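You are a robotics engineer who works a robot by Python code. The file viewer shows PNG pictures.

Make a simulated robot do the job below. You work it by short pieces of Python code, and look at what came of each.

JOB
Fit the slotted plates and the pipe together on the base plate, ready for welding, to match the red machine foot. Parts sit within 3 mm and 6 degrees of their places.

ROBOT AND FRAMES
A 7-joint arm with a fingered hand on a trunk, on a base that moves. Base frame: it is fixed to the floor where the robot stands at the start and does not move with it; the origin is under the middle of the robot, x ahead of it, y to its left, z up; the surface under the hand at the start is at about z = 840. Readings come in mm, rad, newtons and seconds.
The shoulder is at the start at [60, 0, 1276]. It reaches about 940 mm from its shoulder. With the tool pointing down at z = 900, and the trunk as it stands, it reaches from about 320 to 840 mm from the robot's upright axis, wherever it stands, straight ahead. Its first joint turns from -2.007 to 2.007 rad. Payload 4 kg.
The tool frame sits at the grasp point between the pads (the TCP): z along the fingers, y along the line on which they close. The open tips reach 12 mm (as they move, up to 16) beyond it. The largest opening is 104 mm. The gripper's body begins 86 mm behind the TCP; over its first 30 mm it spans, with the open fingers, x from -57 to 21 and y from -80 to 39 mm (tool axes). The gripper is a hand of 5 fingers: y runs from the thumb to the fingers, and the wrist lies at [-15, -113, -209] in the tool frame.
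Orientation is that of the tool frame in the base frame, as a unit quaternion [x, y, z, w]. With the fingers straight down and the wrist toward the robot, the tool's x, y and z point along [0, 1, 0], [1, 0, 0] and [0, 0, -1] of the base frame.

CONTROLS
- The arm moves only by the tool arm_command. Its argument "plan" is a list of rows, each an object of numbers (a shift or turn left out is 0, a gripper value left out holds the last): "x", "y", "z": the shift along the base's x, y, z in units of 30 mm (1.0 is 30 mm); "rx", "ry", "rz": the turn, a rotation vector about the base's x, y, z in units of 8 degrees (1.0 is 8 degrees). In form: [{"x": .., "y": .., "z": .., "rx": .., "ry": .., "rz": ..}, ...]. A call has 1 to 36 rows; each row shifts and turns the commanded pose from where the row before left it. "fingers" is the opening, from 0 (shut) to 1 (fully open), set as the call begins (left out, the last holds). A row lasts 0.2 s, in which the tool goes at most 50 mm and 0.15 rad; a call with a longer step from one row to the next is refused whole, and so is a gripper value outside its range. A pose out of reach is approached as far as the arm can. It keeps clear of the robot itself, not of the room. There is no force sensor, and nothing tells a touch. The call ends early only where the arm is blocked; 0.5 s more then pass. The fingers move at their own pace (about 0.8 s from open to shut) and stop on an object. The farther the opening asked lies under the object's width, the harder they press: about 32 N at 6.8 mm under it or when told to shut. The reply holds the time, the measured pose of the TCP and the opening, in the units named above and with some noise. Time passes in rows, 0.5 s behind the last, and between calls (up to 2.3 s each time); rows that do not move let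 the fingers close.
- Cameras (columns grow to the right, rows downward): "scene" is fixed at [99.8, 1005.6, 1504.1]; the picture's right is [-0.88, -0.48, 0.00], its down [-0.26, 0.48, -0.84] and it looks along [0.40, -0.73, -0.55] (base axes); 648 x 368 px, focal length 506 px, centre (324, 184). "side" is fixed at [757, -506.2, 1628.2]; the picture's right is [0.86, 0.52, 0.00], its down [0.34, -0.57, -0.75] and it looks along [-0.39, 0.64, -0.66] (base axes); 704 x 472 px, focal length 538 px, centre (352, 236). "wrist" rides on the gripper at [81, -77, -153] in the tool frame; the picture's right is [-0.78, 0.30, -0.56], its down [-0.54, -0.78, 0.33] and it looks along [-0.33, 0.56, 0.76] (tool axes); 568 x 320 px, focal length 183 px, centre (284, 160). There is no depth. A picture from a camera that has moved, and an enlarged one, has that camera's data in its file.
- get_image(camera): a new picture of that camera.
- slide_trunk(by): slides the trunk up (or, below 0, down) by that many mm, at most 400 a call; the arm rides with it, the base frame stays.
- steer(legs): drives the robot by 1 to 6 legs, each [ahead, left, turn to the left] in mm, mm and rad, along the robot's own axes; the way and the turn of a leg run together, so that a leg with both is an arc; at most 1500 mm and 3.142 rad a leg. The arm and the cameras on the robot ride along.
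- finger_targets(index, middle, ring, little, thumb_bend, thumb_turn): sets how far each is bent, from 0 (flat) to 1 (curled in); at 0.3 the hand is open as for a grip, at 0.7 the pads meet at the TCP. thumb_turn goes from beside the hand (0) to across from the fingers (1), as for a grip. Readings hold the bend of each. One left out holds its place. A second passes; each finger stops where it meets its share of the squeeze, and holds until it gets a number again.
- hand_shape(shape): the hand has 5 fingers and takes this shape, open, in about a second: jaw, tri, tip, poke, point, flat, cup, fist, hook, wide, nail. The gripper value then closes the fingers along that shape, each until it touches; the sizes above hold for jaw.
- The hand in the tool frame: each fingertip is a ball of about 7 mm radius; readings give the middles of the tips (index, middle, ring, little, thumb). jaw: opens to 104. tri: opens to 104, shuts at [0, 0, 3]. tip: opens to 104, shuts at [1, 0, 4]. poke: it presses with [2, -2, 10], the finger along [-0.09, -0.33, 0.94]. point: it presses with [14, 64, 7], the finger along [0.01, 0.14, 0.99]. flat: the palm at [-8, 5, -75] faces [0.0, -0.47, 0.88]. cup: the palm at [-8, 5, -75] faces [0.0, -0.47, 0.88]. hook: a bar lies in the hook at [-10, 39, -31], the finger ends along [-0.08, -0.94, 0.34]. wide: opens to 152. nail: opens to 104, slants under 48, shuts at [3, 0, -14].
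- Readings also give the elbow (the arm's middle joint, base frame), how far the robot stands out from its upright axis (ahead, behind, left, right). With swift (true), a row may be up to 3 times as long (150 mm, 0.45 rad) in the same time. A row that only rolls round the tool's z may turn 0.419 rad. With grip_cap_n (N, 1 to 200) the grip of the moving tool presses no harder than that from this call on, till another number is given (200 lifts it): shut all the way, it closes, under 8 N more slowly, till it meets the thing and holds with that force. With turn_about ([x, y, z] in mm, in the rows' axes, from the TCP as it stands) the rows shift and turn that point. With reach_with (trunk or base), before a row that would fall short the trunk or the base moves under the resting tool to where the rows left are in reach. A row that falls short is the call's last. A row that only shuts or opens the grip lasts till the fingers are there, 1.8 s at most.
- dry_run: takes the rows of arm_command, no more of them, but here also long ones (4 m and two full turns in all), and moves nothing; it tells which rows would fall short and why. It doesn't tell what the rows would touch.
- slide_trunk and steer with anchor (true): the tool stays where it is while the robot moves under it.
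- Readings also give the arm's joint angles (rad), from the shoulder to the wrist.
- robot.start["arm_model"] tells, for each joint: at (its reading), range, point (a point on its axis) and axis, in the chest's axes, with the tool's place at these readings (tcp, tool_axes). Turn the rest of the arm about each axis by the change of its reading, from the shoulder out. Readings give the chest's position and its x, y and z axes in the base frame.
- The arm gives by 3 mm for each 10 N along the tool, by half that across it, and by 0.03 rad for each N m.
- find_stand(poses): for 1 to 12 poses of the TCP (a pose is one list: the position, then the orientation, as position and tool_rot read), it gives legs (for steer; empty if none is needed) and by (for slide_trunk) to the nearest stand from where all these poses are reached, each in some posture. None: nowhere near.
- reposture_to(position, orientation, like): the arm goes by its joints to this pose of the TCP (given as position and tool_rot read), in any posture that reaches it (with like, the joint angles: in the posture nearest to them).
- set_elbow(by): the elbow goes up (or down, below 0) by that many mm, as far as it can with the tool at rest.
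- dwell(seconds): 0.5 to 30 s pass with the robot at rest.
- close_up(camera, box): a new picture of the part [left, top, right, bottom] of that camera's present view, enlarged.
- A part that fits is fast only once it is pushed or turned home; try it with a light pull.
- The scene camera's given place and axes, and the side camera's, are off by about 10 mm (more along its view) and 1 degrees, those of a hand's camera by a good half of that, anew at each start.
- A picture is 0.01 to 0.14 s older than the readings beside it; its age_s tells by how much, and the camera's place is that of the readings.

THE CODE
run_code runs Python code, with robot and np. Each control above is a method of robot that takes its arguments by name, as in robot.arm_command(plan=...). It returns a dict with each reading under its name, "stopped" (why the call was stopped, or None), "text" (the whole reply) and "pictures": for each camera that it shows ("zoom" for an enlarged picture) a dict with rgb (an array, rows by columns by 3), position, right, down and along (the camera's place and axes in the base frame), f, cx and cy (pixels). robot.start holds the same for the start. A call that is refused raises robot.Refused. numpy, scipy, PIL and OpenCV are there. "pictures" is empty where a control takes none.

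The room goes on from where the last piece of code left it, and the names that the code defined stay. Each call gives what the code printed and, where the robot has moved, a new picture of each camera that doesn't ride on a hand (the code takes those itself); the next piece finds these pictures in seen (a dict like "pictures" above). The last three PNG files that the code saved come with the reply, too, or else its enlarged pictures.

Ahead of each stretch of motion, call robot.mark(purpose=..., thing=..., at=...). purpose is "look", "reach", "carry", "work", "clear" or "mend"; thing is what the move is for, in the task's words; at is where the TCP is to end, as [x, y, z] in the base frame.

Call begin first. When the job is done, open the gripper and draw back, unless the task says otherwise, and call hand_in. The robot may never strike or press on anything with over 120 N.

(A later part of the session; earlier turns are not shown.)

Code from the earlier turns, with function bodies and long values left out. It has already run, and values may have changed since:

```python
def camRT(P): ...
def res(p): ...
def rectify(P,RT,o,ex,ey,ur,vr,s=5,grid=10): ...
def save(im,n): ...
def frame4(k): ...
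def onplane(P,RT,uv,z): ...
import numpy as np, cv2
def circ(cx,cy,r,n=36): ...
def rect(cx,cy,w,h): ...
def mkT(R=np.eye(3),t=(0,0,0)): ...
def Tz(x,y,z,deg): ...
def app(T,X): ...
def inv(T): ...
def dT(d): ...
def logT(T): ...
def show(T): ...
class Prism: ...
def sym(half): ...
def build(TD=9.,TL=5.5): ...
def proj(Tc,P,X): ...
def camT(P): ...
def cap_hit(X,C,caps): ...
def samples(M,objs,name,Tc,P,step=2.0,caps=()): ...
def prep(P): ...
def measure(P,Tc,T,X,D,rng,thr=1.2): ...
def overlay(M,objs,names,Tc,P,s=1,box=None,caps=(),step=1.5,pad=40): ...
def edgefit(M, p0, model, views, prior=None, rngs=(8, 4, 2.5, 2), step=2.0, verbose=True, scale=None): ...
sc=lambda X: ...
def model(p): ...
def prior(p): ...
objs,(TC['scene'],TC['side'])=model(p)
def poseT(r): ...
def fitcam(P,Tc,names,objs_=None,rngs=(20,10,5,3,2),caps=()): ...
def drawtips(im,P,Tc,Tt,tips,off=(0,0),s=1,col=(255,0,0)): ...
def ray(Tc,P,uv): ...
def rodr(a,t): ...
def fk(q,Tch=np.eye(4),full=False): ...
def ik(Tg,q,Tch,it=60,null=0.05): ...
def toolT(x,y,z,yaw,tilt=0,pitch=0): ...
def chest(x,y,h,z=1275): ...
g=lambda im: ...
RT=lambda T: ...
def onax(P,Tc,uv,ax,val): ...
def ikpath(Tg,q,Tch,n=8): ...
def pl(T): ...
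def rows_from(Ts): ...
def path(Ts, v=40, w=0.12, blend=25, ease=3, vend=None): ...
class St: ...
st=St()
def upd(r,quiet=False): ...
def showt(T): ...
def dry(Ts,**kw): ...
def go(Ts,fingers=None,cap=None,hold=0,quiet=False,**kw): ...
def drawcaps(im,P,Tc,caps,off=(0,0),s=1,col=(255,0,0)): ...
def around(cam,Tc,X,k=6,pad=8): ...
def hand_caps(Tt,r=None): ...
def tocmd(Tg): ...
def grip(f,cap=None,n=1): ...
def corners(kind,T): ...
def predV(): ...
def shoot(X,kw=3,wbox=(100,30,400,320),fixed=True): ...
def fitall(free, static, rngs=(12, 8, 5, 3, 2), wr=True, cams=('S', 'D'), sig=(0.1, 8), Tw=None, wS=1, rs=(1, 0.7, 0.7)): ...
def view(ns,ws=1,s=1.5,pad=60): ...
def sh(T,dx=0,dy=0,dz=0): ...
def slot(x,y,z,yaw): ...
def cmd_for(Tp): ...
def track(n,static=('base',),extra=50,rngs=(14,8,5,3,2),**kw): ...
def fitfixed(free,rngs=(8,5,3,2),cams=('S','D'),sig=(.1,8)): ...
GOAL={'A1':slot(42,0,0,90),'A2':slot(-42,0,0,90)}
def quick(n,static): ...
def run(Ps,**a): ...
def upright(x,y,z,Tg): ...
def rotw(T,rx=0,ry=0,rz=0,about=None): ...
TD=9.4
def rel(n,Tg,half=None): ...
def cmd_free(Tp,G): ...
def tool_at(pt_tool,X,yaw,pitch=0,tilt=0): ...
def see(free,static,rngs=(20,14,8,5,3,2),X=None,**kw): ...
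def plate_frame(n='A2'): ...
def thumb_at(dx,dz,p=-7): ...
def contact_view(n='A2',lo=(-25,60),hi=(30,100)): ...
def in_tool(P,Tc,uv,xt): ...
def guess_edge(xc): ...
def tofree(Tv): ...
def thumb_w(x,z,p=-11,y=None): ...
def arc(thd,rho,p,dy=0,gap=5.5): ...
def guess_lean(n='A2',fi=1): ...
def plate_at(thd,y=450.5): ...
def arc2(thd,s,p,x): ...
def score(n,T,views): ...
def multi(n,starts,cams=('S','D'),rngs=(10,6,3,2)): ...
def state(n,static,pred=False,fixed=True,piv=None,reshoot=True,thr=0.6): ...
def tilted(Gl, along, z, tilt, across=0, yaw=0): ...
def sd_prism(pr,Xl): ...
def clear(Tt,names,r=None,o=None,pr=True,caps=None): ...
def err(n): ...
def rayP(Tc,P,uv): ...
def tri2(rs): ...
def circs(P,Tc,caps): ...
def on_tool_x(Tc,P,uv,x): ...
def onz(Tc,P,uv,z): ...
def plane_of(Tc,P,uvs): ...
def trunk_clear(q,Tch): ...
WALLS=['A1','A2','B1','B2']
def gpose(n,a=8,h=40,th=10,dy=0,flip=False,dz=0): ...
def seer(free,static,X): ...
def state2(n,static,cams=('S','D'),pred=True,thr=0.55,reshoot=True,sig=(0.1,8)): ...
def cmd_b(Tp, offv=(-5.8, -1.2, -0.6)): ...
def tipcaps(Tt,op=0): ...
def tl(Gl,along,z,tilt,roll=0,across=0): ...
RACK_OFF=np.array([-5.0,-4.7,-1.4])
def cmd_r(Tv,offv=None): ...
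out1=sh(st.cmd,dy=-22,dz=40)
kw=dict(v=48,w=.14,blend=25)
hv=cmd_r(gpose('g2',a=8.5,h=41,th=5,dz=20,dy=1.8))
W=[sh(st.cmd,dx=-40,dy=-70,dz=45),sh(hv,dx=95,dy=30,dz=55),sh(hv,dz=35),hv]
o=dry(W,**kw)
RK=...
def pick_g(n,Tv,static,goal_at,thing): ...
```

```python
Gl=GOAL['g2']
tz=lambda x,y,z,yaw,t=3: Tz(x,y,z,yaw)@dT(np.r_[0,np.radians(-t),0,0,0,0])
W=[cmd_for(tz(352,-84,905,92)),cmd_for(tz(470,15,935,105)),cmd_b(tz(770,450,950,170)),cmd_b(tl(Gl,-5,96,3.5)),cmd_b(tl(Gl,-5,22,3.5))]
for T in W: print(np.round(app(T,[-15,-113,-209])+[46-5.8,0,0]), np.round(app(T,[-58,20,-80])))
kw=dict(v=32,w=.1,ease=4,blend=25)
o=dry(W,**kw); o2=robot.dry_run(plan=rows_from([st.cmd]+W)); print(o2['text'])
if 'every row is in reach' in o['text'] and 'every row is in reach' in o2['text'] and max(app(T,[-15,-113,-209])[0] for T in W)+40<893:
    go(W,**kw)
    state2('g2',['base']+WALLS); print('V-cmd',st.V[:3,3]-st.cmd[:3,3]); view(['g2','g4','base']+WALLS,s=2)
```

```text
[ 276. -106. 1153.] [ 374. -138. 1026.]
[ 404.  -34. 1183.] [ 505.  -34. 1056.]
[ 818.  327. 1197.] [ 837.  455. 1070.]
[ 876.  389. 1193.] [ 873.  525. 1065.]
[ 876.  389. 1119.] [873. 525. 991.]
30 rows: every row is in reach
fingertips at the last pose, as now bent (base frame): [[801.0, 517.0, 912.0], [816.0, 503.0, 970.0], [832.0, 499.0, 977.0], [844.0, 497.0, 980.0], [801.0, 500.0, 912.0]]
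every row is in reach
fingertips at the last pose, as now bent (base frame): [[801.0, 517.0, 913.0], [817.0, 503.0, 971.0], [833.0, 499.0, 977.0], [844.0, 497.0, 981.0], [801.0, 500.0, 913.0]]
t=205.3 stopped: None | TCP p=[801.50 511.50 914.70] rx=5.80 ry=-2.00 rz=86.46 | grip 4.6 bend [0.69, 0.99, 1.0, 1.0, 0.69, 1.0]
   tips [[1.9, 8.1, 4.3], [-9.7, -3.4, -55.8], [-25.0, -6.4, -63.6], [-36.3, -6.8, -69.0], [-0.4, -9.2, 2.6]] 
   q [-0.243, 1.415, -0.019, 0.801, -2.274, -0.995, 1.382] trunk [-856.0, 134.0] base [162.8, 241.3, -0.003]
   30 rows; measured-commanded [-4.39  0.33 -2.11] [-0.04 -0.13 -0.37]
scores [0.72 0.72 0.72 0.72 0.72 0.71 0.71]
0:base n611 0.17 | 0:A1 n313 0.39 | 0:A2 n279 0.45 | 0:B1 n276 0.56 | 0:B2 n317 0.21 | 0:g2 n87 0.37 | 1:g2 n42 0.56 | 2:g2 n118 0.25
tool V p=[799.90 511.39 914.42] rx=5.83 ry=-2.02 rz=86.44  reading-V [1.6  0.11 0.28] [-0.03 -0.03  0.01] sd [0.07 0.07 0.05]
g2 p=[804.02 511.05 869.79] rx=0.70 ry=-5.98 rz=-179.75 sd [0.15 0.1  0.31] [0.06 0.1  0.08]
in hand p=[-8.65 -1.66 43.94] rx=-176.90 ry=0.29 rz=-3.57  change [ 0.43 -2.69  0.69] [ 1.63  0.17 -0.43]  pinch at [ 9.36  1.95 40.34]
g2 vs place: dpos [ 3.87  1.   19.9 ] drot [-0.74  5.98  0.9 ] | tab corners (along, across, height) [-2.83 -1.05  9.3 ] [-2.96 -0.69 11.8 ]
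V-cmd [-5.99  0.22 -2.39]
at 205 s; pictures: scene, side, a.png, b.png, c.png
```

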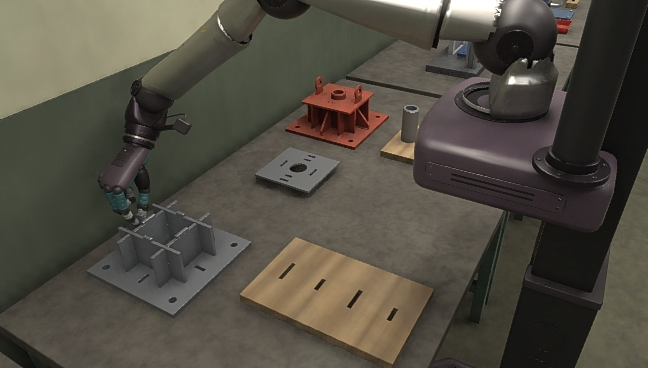

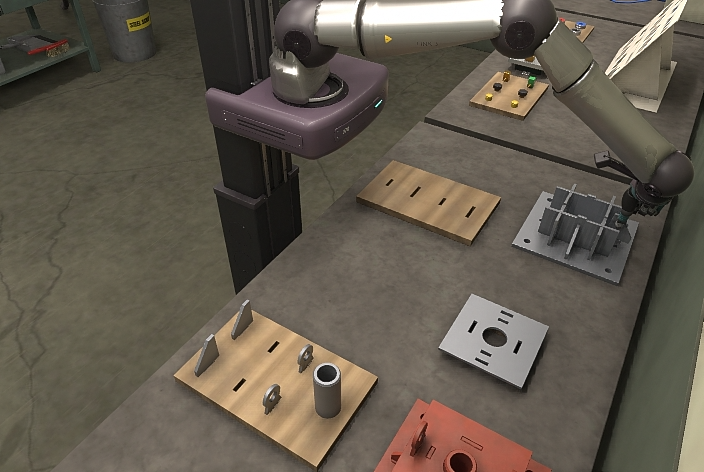

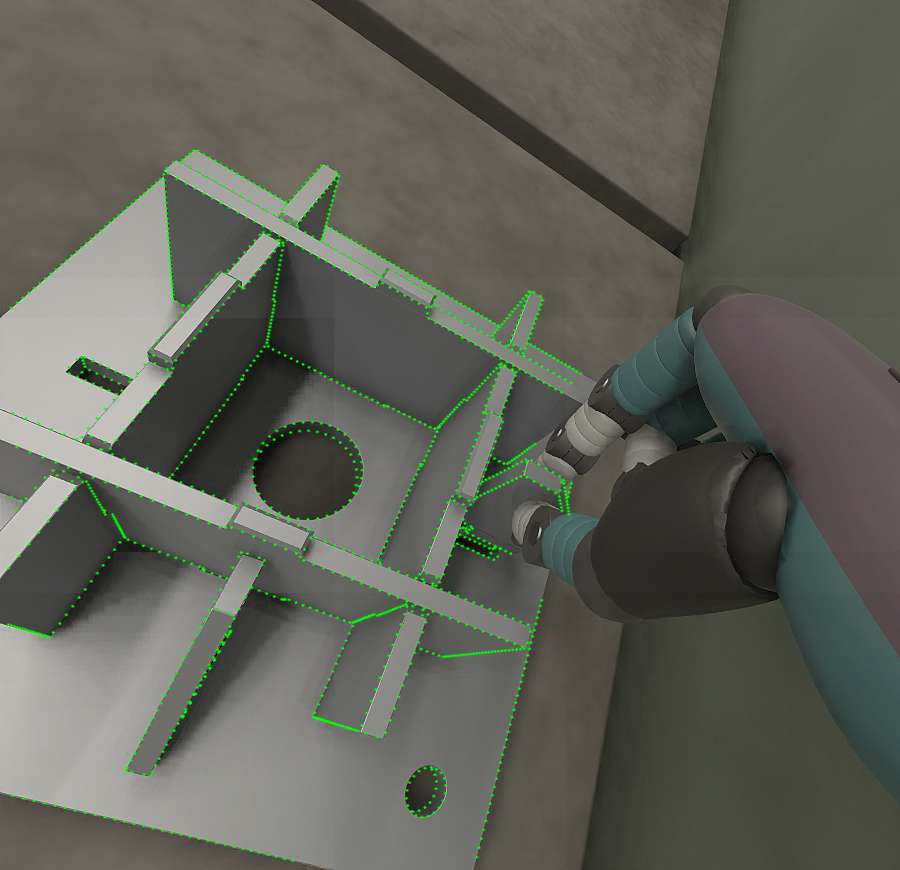

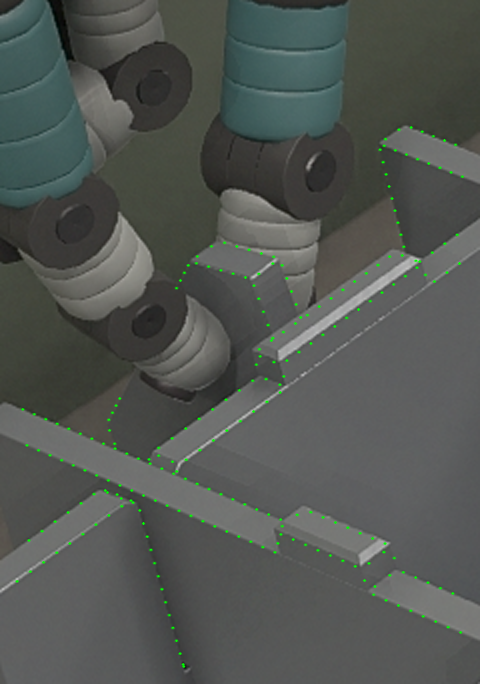

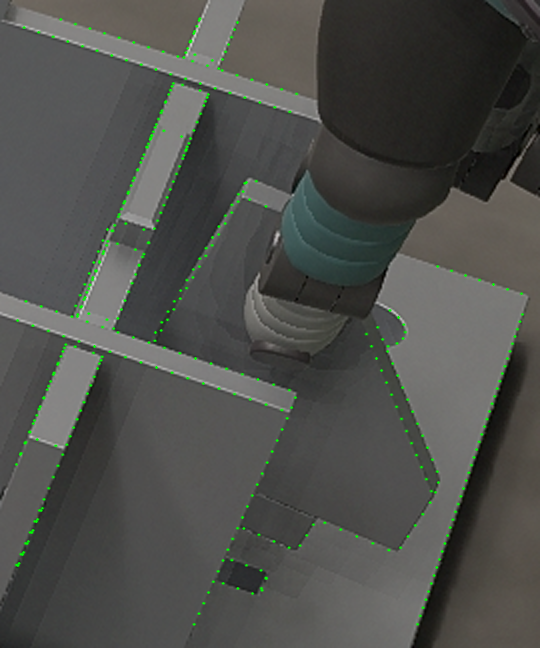

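```python
def tabc(n):
    k_=objs[n][0]; h={'G':12,'L':11}[k_]; td=5.5 if k_=='L' else TD
    loc=lambda p:app(inv(GOAL[n]),app(objs[n][1],p))-np.array([p[0],p[1],0])
    return loc([-h,0,-td]),loc([h,0,-td])
Tt=tl(Gl,0,0,0,1)@inv(st.G); print('end clearance',clear(Tt,WALLS,pr=False,caps=tipcaps(Tt)))
STB=['base']+WALLS+['g4']
go([cmd_for(tl(Gl,0.8,12.8,6,1.2))],v=5,w=.03,ease=1)
state2('g2',STB); lo,hi=tabc('g2')
if st.score>.6 and abs(lo[0]-.8)<2 and abs(lo[1])<2:
    go([cmd_for(tl(Gl,0.7,12,6,1.2)),cmd_for(tl(Gl,0.7,8.9,6,1.2))],v=2,w=.03,ease=1,blend=.5)
    state2('g2',STB)
view(['g2']+STB,s=2)
```

```text
end clearance {'A1': np.float64(3.368242273964764), 'A2': np.float64(86.19280961061209), 'B1': np.float64(5.524393274437871), 'B2': np.float64(12.901205991717507)}
t=206.9 stopped: None | TCP p=[797.60 508.30 909.50] rx=5.67 ry=-1.39 rz=85.68 | grip 4.6 bend [0.69, 0.99, 1.0, 1.0, 0.69, 1.0]
   tips [[1.9, 8.1, 4.3], [-9.7, -3.4, -55.8], [-25.0, -6.4, -63.6], [-36.3, -6.8, -69.0], [-0.4, -9.2, 2.6]] 
   q [-0.244, 1.405, -0.019, 0.841, -2.264, -0.96, 1.37] trunk [-856.0, 134.0] base [162.8, 241.3, -0.003]
   3 rows; measured-commanded [-4.61 -2.55 -0.2 ] [-0.16 -0.23 -0.33]
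scores [0.75 0.74 0.74 0.74 0.73 0.73 0.73]
0:base n587 0.20 | 0:A1 n322 0.37 | 0:A2 n284 0.42 | 0:B1 n293 0.54 | 0:B2 n291 0.23 | 0:g4 n118 0.41 | 0:g2 n63 0.26 | 1:g2 n28 0.35 | 2:g2 n98 0.23
tool V p=[795.50 509.94 907.84] rx=5.66 ry=-1.48 rz=85.59  reading-V [ 2.1  -1.64  1.66] [-0.08  0.03  0.09] sd [0.07 0.06 0.04]
g2 p=[799.72 508.14 863.47] rx=2.09 ry=-5.71 rz=179.43 sd [0.21 0.1  0.46] [0.08 0.12 0.08]
in hand p=[-8.70 -2.61 43.67] rx=-176.06 ry=0.17 rz=-3.67  change [0.84 0.13 0.09] [0.01 0.97 0.21]  pinch at [ 9.26  1.56 40.13]
g2 vs place: dpos [-0.39 -1.96 13.57] drot [-2.09  5.71  0.15] | tab corners (along, across, height) [1.39 2.29 3.03] [1.27 2.31 5.42]
at 207 s; pictures: scene, side, a.png, b.png, c.png
```

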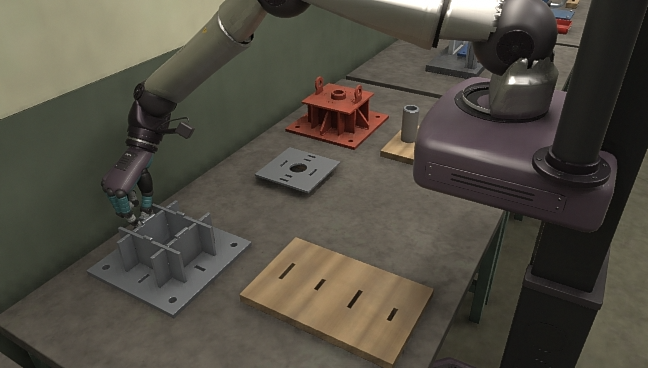

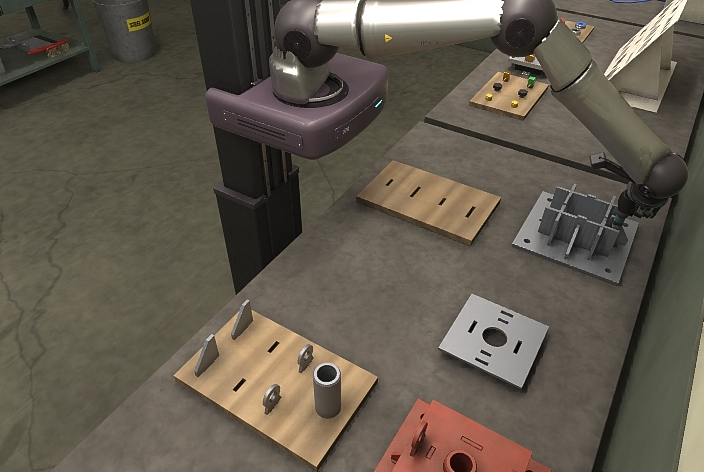

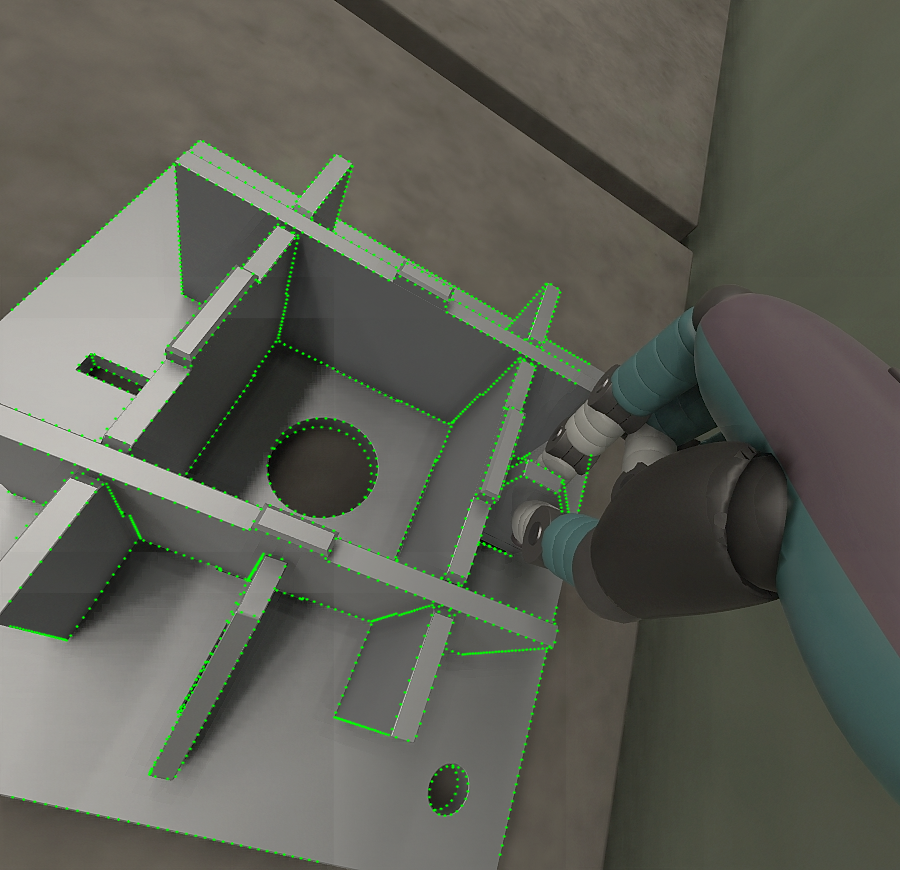

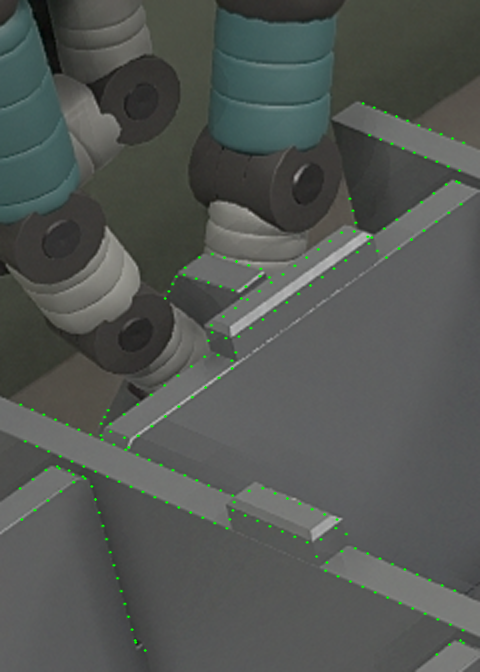

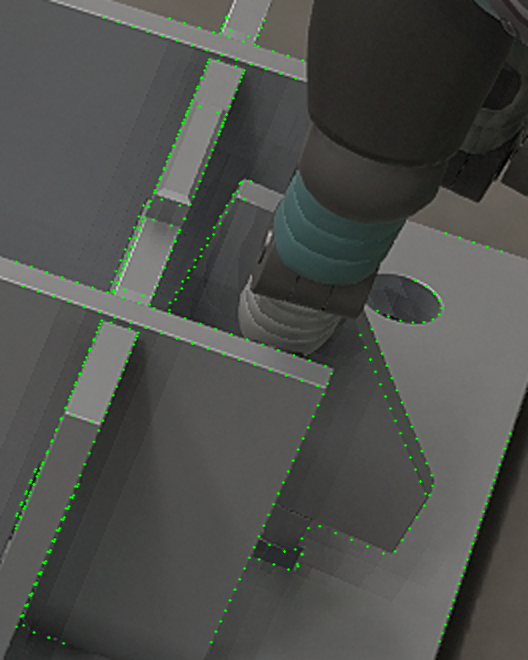

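```python
go([cmd_for(tl(Gl,0.8,12,6,1.6,0.2))],v=2,w=.03,ease=1)
state2('g2',STB); lo,hi=tabc('g2')
if st.score>.6 and abs(lo[0]-.8)<1.2 and abs(lo[1])<1.5:
    go([cmd_for(tl(Gl,0.5*(0.7+lo[0]),8.9,6,1.6,0.4*lo[1]))],v=2,w=.03,ease=1)
    state2('g2',STB)
view(['g2']+STB,s=2)
```

```text
t=207.7 stopped: None | TCP p=[798.80 510.50 908.10] rx=6.27 ry=-1.95 rz=85.76 | grip 4.6 bend [0.69, 0.99, 1.0, 1.0, 0.69, 1.0]
   tips [[1.9, 8.1, 4.3], [-9.7, -3.4, -55.8], [-25.0, -6.4, -63.6], [-36.3, -6.8, -69.0], [-0.4, -9.2, 2.6]] 
   q [-0.241, 1.421, -0.017, 0.817, -2.26, -0.977, 1.379] trunk [-856.0, 134.0] base [162.8, 241.3, -0.003]
   2 rows; measured-commanded [-4.23 -1.99 -0.06] [-0.06  0.04 -0.14]
scores [0.77 0.77 0.77 0.77 0.73 0.73 0.72]
0:base n576 0.21 | 0:A1 n315 0.34 | 0:A2 n282 0.44 | 0:B1 n279 0.55 | 0:B2 n287 0.27 | 0:g4 n111 0.32 | 0:g2 n66 0.30 | 1:g2 n29 0.50 | 2:g2 n101 0.20
tool V p=[796.07 510.69 906.87] rx=6.05 ry=-1.90 rz=85.60  reading-V [ 2.73 -0.19  1.23] [0.06 0.21 0.17] sd [0.07 0.06 0.04]
g2 p=[800.06 510.14 862.36] rx=0.73 ry=-6.05 rz=179.43 sd [0.2  0.11 0.42] [0.08 0.12 0.08]
in hand p=[-8.69 -1.71 43.80] rx=-176.98 ry=0.13 rz=-3.61  change [-0.92  0.03 -0.06] [-0.05 -0.91 -0.06]  pinch at [ 9.29  1.83 40.23]
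g2 vs place: dpos [-0.07  0.05 12.47] drot [-0.73  6.05  0.09] | tab corners (along, across, height) [1.13 0.06 1.86] [1.   0.08 4.39]
t=208.7 stopped: None | TCP p=[798.90 512.60 903.00] rx=5.90 ry=-1.26 rz=85.57 | grip 4.6 bend [0.69, 1.0, 1.0, 1.0, 0.69, 1.0]
   tips [[1.9, 8.1, 4.3], [-8.9, -2.1, -56.9], [-24.7, -5.3, -64.4], [-36.3, -6.8, -69.0], [0.9, -9.2, 3.3]] 
   q [-0.251, 1.426, -0.026, 0.813, -2.264, -0.967, 1.386] trunk [-856.0, 134.0] base [162.8, 241.3, -0.003]
   3 rows; measured-commanded [-4.24 -0.74 -1.57] [ 0.09 -0.24 -0.38]
scores [0.77 0.77 0.77 0.77 0.77 0.77 0.77]
0:base n565 0.19 | 0:A1 n325 0.29 | 0:A2 n269 0.44 | 0:B1 n268 0.58 | 0:B2 n272 0.23 | 0:g4 n114 0.36 | 0:g2 n54 0.22 | 1:g2 n19 0.30 | 2:g2 n97 0.37
tool V p=[795.68 512.15 902.78] rx=5.90 ry=-1.29 rz=85.56  reading-V [3.22 0.45 0.22] [-0.02 -0.    0.01] sd [0.06 0.06 0.04]
g2 p=[799.33 509.92 858.33] rx=2.83 ry=-6.08 rz=178.33 sd [0.25 0.11 0.5 ] [0.08 0.13 0.09]
in hand p=[-8.35 -2.94 43.77] rx=-175.61 ry=0.24 rz=-2.61  change [ 1.36 -0.17 -0.98] [ 0.42  1.2  -0.04]  pinch at [ 8.97  1.74 40.22]
g2 vs place: dpos [-0.81 -0.18  8.43] drot [-2.77  6.1  -0.9 ] | tab corners (along, across, height) [ 1.88  0.84 -2.18] [1.74 0.4  0.36]
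at 209 s; pictures: scene, side, a.png, b.png, c.png
```

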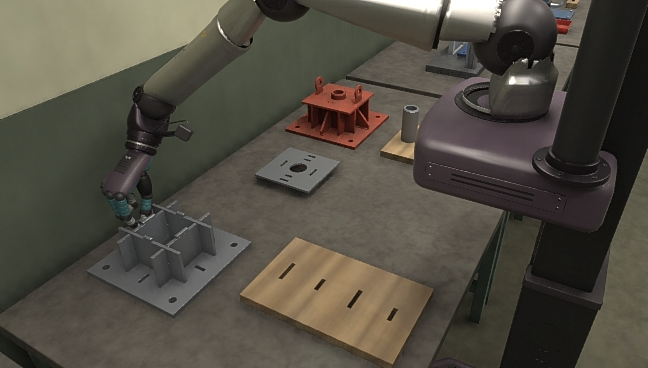

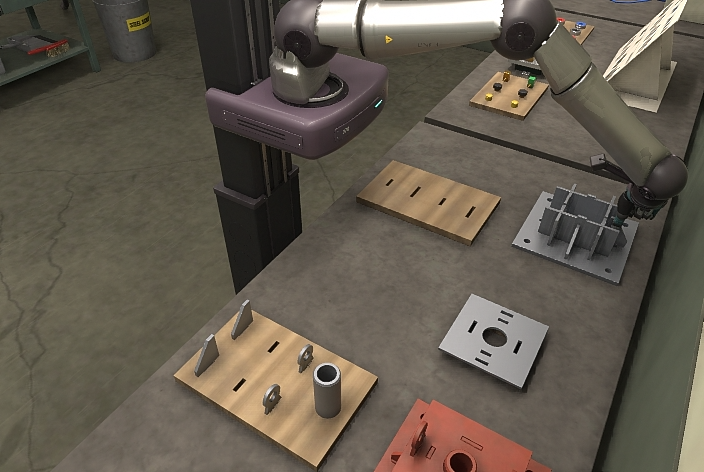

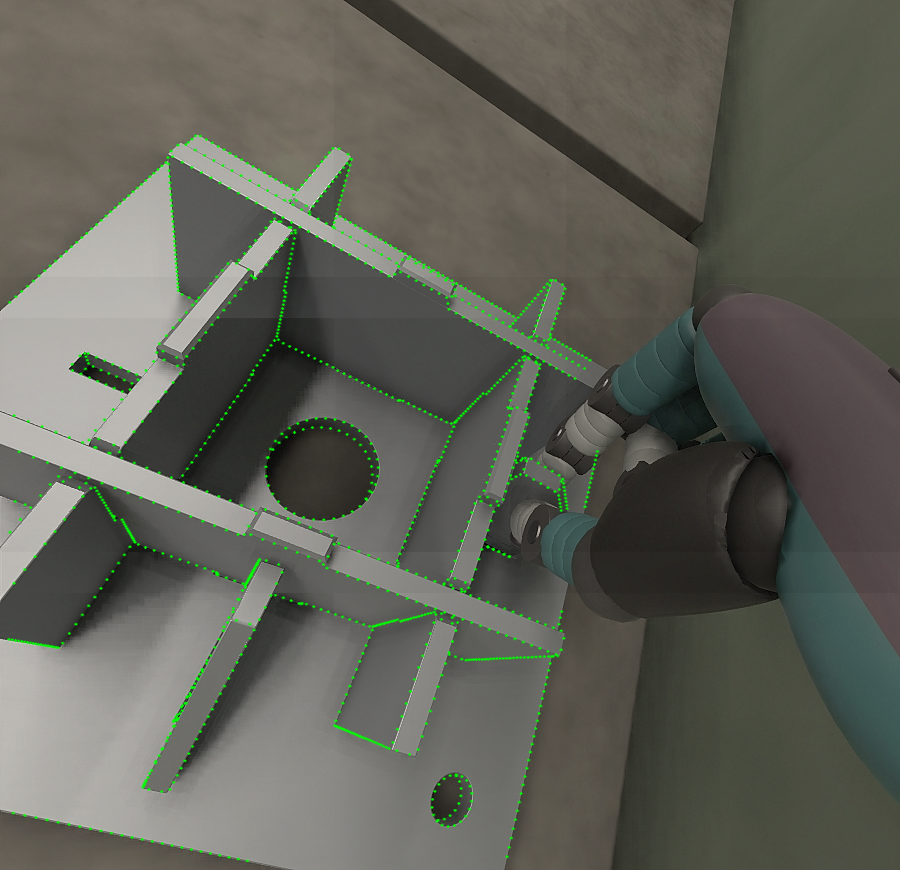

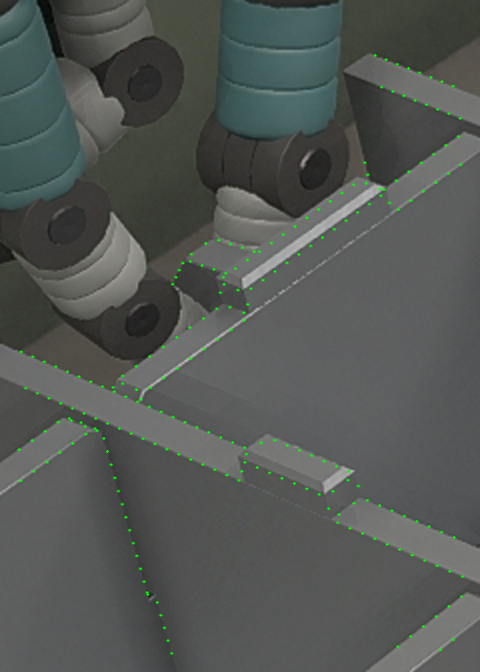

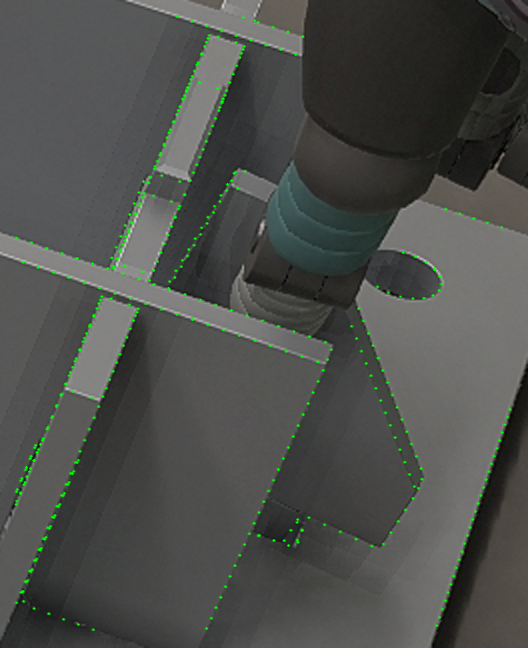

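```python
go([cmd_for(tl(Gl,-0.9,9.0,6,2.3,0.2)),cmd_for(tl(Gl,-0.6,5,5,2.3,0.2))],v=1.8,w=.03,ease=1,blend=.3)
state2('g2',STB); p_,r_=err('g2')
if p_[2]<6.2 and st.score>.6:
    Tend=cmd_for(tl(Gl,0,-0.3,0,1.2)); Tend=rotw(Tend,ry=2.0,about=app(Tend,[0.5,-1,3.5]))
    print(showt(st.cmd),showt(Tend))
    go([cmd_for(tl(Gl,-0.1,2.2,2.5,1.6)),Tend],v=2.5,w=.03,ease=1,blend=.5)
    state2('g2',STB)
view(['g2']+STB,s=2)
```

```text
t=210.2 stopped: None | TCP p=[800.40 511.20 900.90] rx=5.09 ry=-1.69 rz=86.71 | grip 4.6 bend [0.69, 1.0, 1.0, 1.0, 0.69, 1.0]
   tips [[1.9, 8.1, 4.3], [-8.9, -2.1, -56.9], [-24.7, -5.3, -64.4], [-36.3, -6.8, -69.0], [0.9, -9.2, 3.3]] 
   q [-0.248, 1.435, -0.023, 0.805, -2.26, -0.967, 1.356] trunk [-856.0, 134.0] base [162.8, 241.3, -0.003]
   5 rows; measured-commanded [-4.1  -2.01 -0.17] [-0.03  0.01 -0.26]
scores [0.77 0.77 0.77 0.77 0.77 0.76 0.76]
0:base n532 0.18 | 0:A1 n320 0.37 | 0:A2 n269 0.44 | 0:B1 n267 0.56 | 0:B2 n288 0.30 | 0:g4 n129 0.38 | 0:g2 n48 0.39 | 1:g2 n16 0.38 | 2:g2 n90 0.29
tool V p=[797.59 511.77 899.92] rx=5.19 ry=-1.67 rz=86.59  reading-V [ 2.81 -0.57  0.98] [ 0.02 -0.1   0.12] sd [0.06 0.06 0.04]
g2 p=[801.07 510.25 855.44] rx=1.81 ry=-6.31 rz=178.58 sd [0.52 0.12 0.6 ] [0.09 0.37 0.11]
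in hand p=[-7.57 -2.60 43.92] rx=-176.35 ry=1.18 rz=-1.80  change [-0.75 -1.   -0.75] [ 0.77 -0.39 -0.13]  pinch at [ 8.87  1.72 40.22]
g2 vs place: dpos [0.93 0.18 5.54] drot [-1.77  6.32 -0.7 ] | tab corners (along, across, height) [ 0.18  0.27 -5.12] [ 0.04 -0.06 -2.48]
p=[804.50 513.21 901.07] rx=5.08 ry=-1.72 rz=86.97 p=[798.80 512.78 894.57] rx=0.78 ry=-2.43 rz=87.89
t=211.5 stopped: None | TCP p=[794.70 511.00 895.40] rx=0.96 ry=-2.27 rz=87.80 | grip 4.6 bend [0.69, 1.0, 1.0, 1.0, 0.69, 1.0]
   tips [[1.9, 8.1, 4.3], [-8.9, -2.1, -56.9], [-24.7, -5.3, -64.4], [-36.3, -6.8, -69.0], [0.8, -7.3, 3.3]] 
   q [-0.227, 1.396, 0.038, 0.911, -2.264, -0.86, 1.239] trunk [-856.0, 134.0] base [162.8, 241.3, -0.003]
   5 rows; measured-commanded [-4.1  -1.78  0.83] [-0.15  0.18 -0.08]
scores [0.73 0.73 0.73 0.72 0.72 0.72 0.71]
0:base n424 0.21 | 0:A1 n357 0.32 | 0:A2 n293 0.42 | 0:B1 n294 0.43 | 0:B2 n289 0.32 | 0:g4 n101 0.37 | 0:g2 n23 0.21 | 2:g2 n55 0.26
tool V p=[792.30 511.33 893.99] rx=0.93 ry=-2.31 rz=87.76  reading-V [ 2.4  -0.33  1.41] [-0.03  0.03  0.04] sd [0.05 0.06 0.04]
g2 p=[800.58 506.63 852.48] rx=4.12 ry=1.39 rz=178.88 sd [0.9  0.17 1.14] [0.12 0.82 0.32]
in hand p=[-9.13 -6.05 41.16] rx=-173.56 ry=-2.27 rz=-1.18  change [ 2.8   3.38 -0.92] [-1.4   3.67  2.56]  pinch at [ 8.05  0.05 38.24]
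g2 vs place: dpos [ 0.48 -3.46  2.58] drot [-4.12 -1.37 -0.55] | tab corners (along, across, height) [-0.7   4.24 -6.5 ] [-0.71  4.03 -7.08]
at 212 s; pictures: scene, side, a.png, b.png, c.png
```

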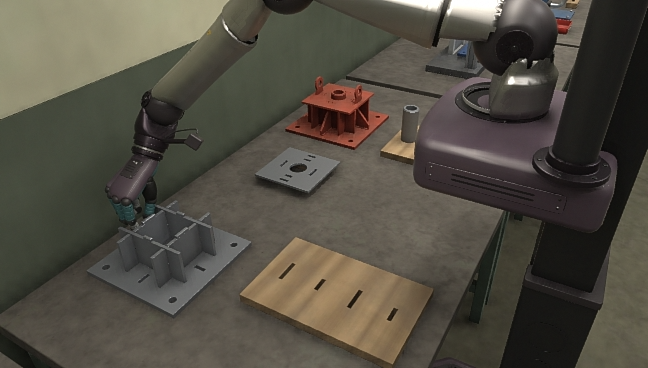

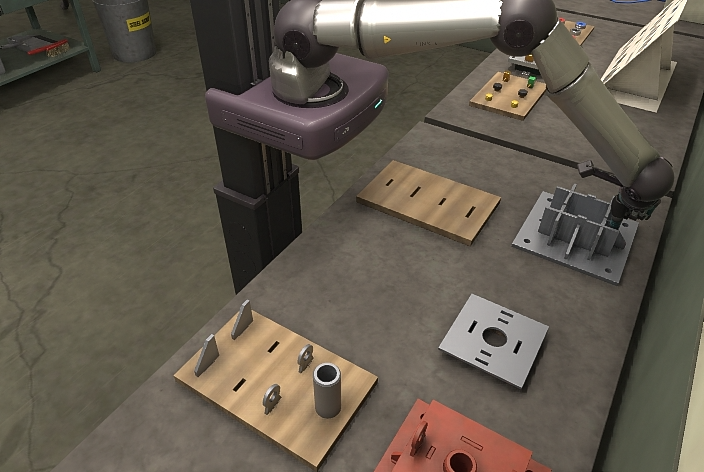

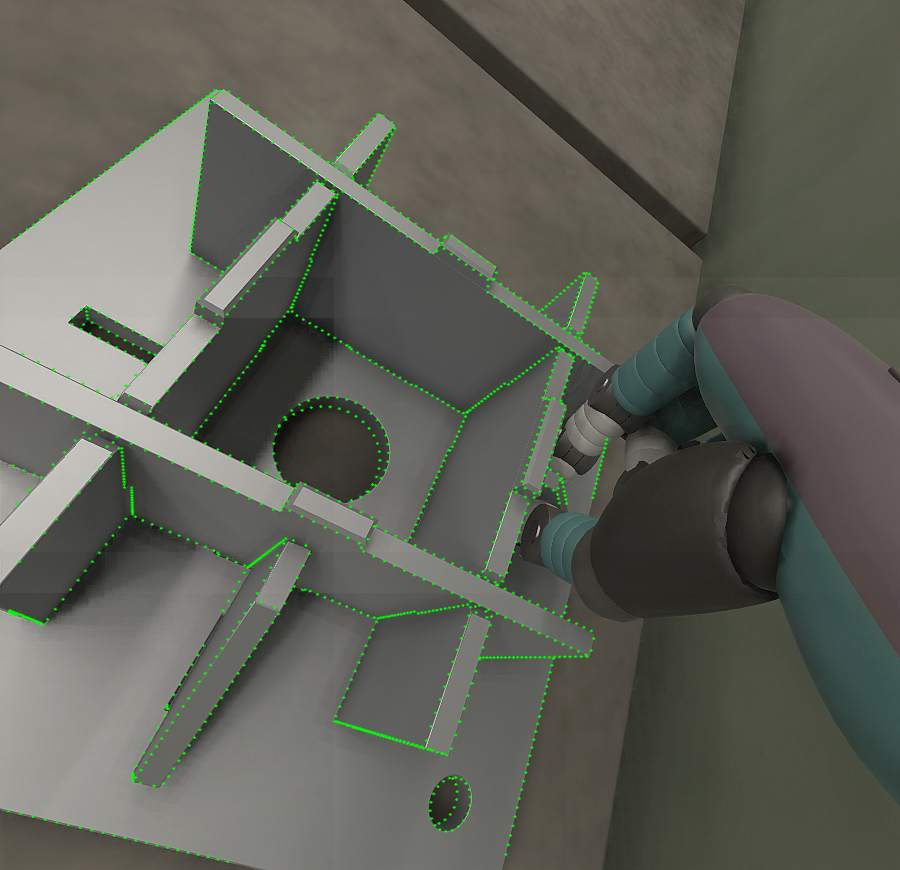

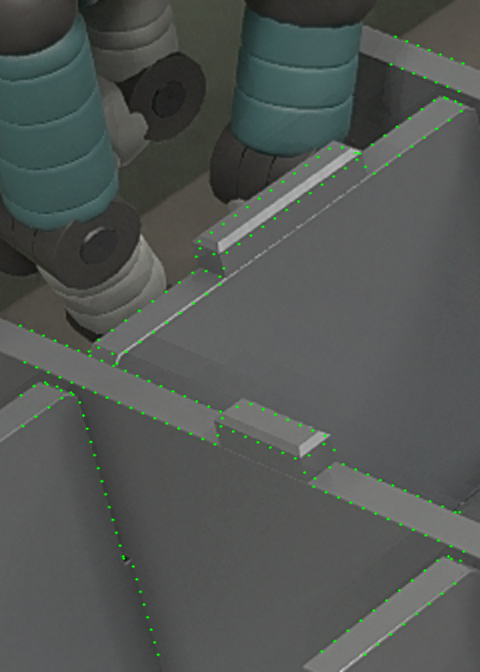

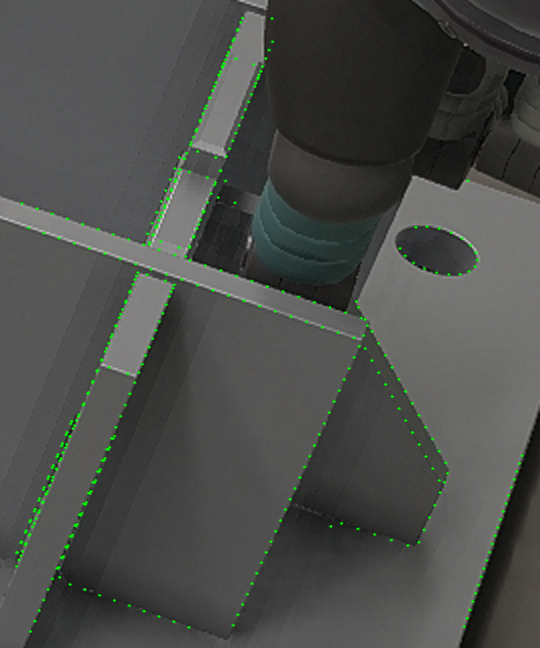

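```python
objs['g2']=('G',GOAL['g2']@Tz(0,0,0.3,0))
fitall(['g2'],STB,rngs=(3,2,2),Tw=st.Tw,sig=(0.03,0.4)); rel('g2',GOAL['g2']); p_,r_=err('g2')
print(clear(st.V,WALLS,pr=False,caps=tipcaps(st.V,5)))
save(st.D['rgb'],'c.png')
if abs(p_[2])<1.2:
    robot.mark(purpose='clear',thing='second gusset plate',at=[803,513,945])
    grip(0.13)
    go([sh(st.cmd,dx=5,dz=50)],v=25,ease=2)
    see(['g2'],STB,rngs=(8,5,3,2),sig=(0.05,1.5)); rel('g2',GOAL['g2']); view(['g2']+STB,s=2)
```

```text
0:base n426 0.22 | 0:A1 n356 0.32 | 0:A2 n293 0.43 | 0:B1 n294 0.43 | 0:B2 n289 0.30 | 0:g4 n101 0.37 | 0:g2 n24 0.14 | 2:g2 n70 0.10
tool V p=[792.30 511.33 894.00] rx=0.93 ry=-2.31 rz=87.76  reading-V [ 2.4  -0.33  1.4 ] [-0.03  0.03  0.04] sd [0.05 0.06 0.04]
g2 p=[800.62 510.27 850.14] rx=1.51 ry=0.05 rz=179.58 sd [0.44 0.14 0.69] [0.1  0.31 0.19]
g2 vs place: dpos [0.48 0.18 0.25] drot [-1.51 -0.05  0.2 ] | tab corners (along, across, height) [-0.48  0.02 -9.14] [-0.49  0.11 -9.16]
{'A1': np.float64(4.972010811766539), 'A2': np.float64(87.56871794627737), 'B1': np.float64(2.480211356388322), 'B2': np.float64(10.065814810676876)}
t=213.0 stopped: None | TCP p=[793.90 511.50 894.10] rx=1.07 ry=-2.27 rz=87.80 | grip 14.2 bend [0.65, 0.95, 0.97, 0.98, 0.65, 1.0]
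   tips [[0.2, 14.0, 4.4], [-8.1, -4.5, -51.9], [-24.7, -5.6, -58.2], [-37.2, -7.4, -63.6], [-0.2, -15.2, 2.5]] 
   q [-0.225, 1.396, 0.04, 0.915, -2.262, -0.859, 1.237] trunk [-856.0, 134.0] base [162.8, 241.3, -0.003]
t=214.3 stopped: None | TCP p=[799.30 509.30 944.70] rx=1.07 ry=-2.27 rz=87.80 | grip 14.3 bend [0.65, 0.93, 0.95, 0.96, 0.64, 1.0]
   tips [[0.2, 14.0, 4.4], [-8.0, -4.0, -47.9], [-24.8, -7.3, -55.7], [-36.3, -8.2, -61.2], [-0.2, -15.2, 2.5]] 
   q [-0.237, 1.293, 0.007, 0.96, -2.262, -0.906, 1.281] trunk [-856.0, 134.0] base [162.8, 241.3, -0.003]
   4 rows; measured-commanded [-4.5  -3.48  0.13] [-0.15  0.3  -0.08]
0:base n639 0.15 | 0:A1 n377 0.35 | 0:A2 n327 0.39 | 0:B1 n307 0.53 | 0:B2 n357 0.20 | 0:g4 n112 0.46 | 0:g2 n76 0.35 | 2:g2 n94 0.38
tool V p=[796.94 510.80 942.81] rx=0.91 ry=-2.29 rz=87.74  reading-V [ 2.36 -1.5   1.89] [-0.01  0.16  0.07] sd [0.08 0.08 0.05]
g2 p=[800.62 509.66 850.32] rx=1.57 ry=1.24 rz=-179.45 sd [0.55 0.14 0.72] [0.1  0.38 0.15]
g2 vs place: dpos [ 0.49 -0.42  0.42] drot [-1.55 -1.26  1.15] | tab corners (along, across, height) [-0.69  0.43 -8.71] [-0.7   0.91 -9.23]
at 214 s; pictures: scene, side, a.png, b.png, c.png
```

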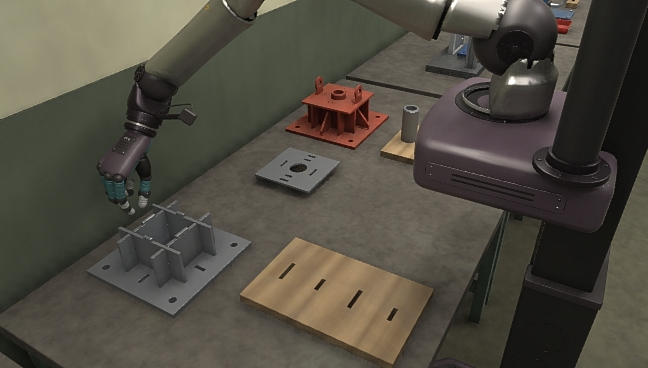

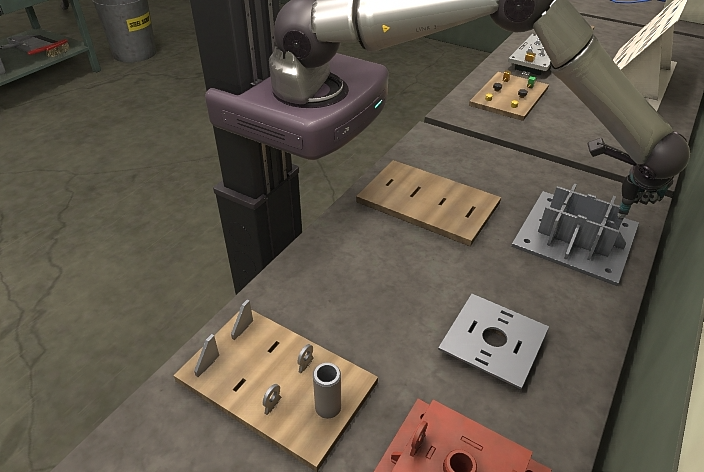

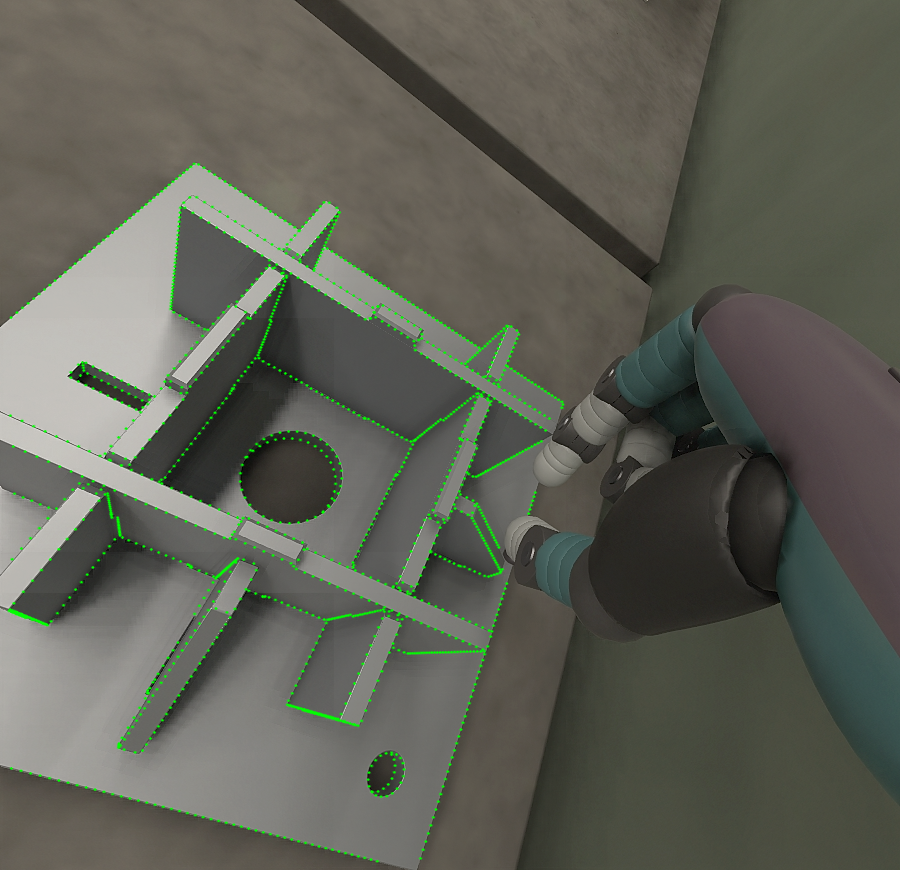

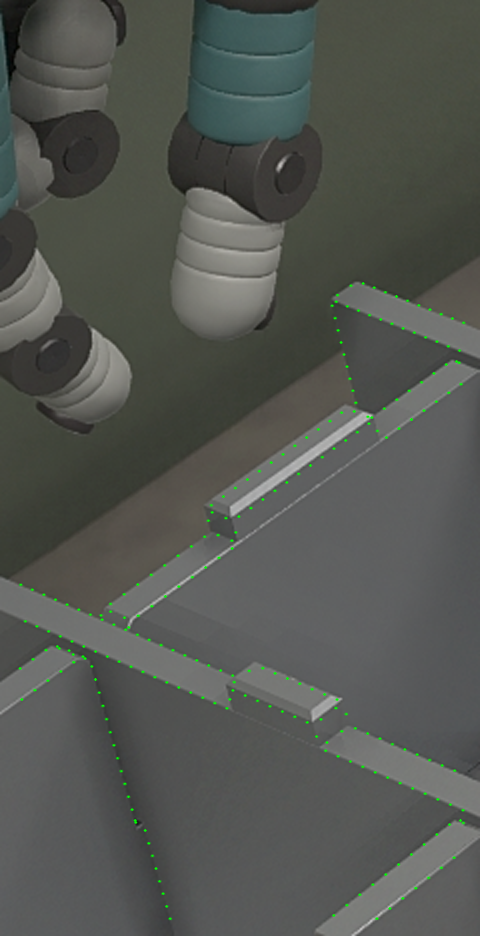

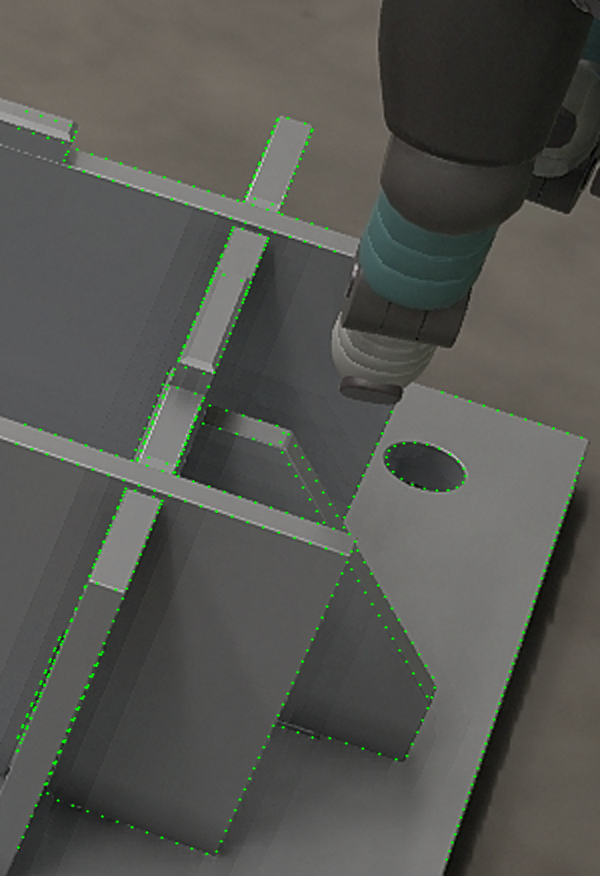

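```python
RACK_OFF=np.array([-5.5,-5.2,-1.2])
hv=cmd_r(gpose('g3',a=8,h=40.5,th=12,dz=20,dy=1.3))
W=[sh(st.cmd,dx=-15,dy=-25,dz=28),sh(hv,dx=150,dy=110,dz=70),sh(hv,dz=38),hv]; kw=dict(v=48,w=.14,blend=25)
o=dry(W,**kw)
if 'every row is in reach' in o['text']:
    robot.mark(purpose='reach',thing='third gusset plate',at=[283,-165,902])
    go(W,fingers=0.26,**kw)
    RK=['r','g1','l1','l2','P']
    seer([],RK+['g3'],corners(*objs['g3'])); print('V-cmd',st.V[:3,3]-st.cmd[:3,3])
    view(RK+['g3'],s=2)
```

```text
22 rows: every row is in reach
fingertips at the last pose, as now bent (base frame): [[292.0, -166.0, 918.0], [275.0, -185.0, 967.0], [272.0, -203.0, 972.0], [271.0, -215.0, 974.0], [264.0, -166.0, 919.0]]
t=219.9 stopped: None | TCP p=[279.80 -168.20 922.40] rx=11.85 ry=-0.41 rz=-0.78 | grip 27.9 bend [0.59, 0.93, 0.95, 0.96, 0.59, 1.0]
   tips [[1.3, 19.7, 4.3], [-7.7, -3.6, -47.1], [-24.8, -7.3, -55.7], [-36.3, -8.2, -61.2], [-0.1, -20.5, 2.3]] 
   q [1.396, 1.147, -0.398, 1.585, -1.97, -1.161, 0.709] trunk [-856.0, 134.0] base [162.8, 241.3, -0.003]
   22 rows; measured-commanded [-4.19 -3.64 -0.52] [-0.03 -0.24 -0.18]
0:r n557 0.53 | 0:g1 n153 0.39 | 0:l1 n146 0.56 | 0:l2 n116 0.35 | 0:P n346 0.37 | 0:g3 n133 0.23
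tool V p=[277.48 -170.90 921.91] rx=11.93 ry=-0.36 rz=-0.97  reading-V [2.32 2.7  0.49] [-0.08 -0.05  0.19] sd [0.16 0.15 0.09]
V-cmd [-6.51 -6.34 -1.  ]
at 220 s; pictures: scene, side, a.png, b.png, c.png
```

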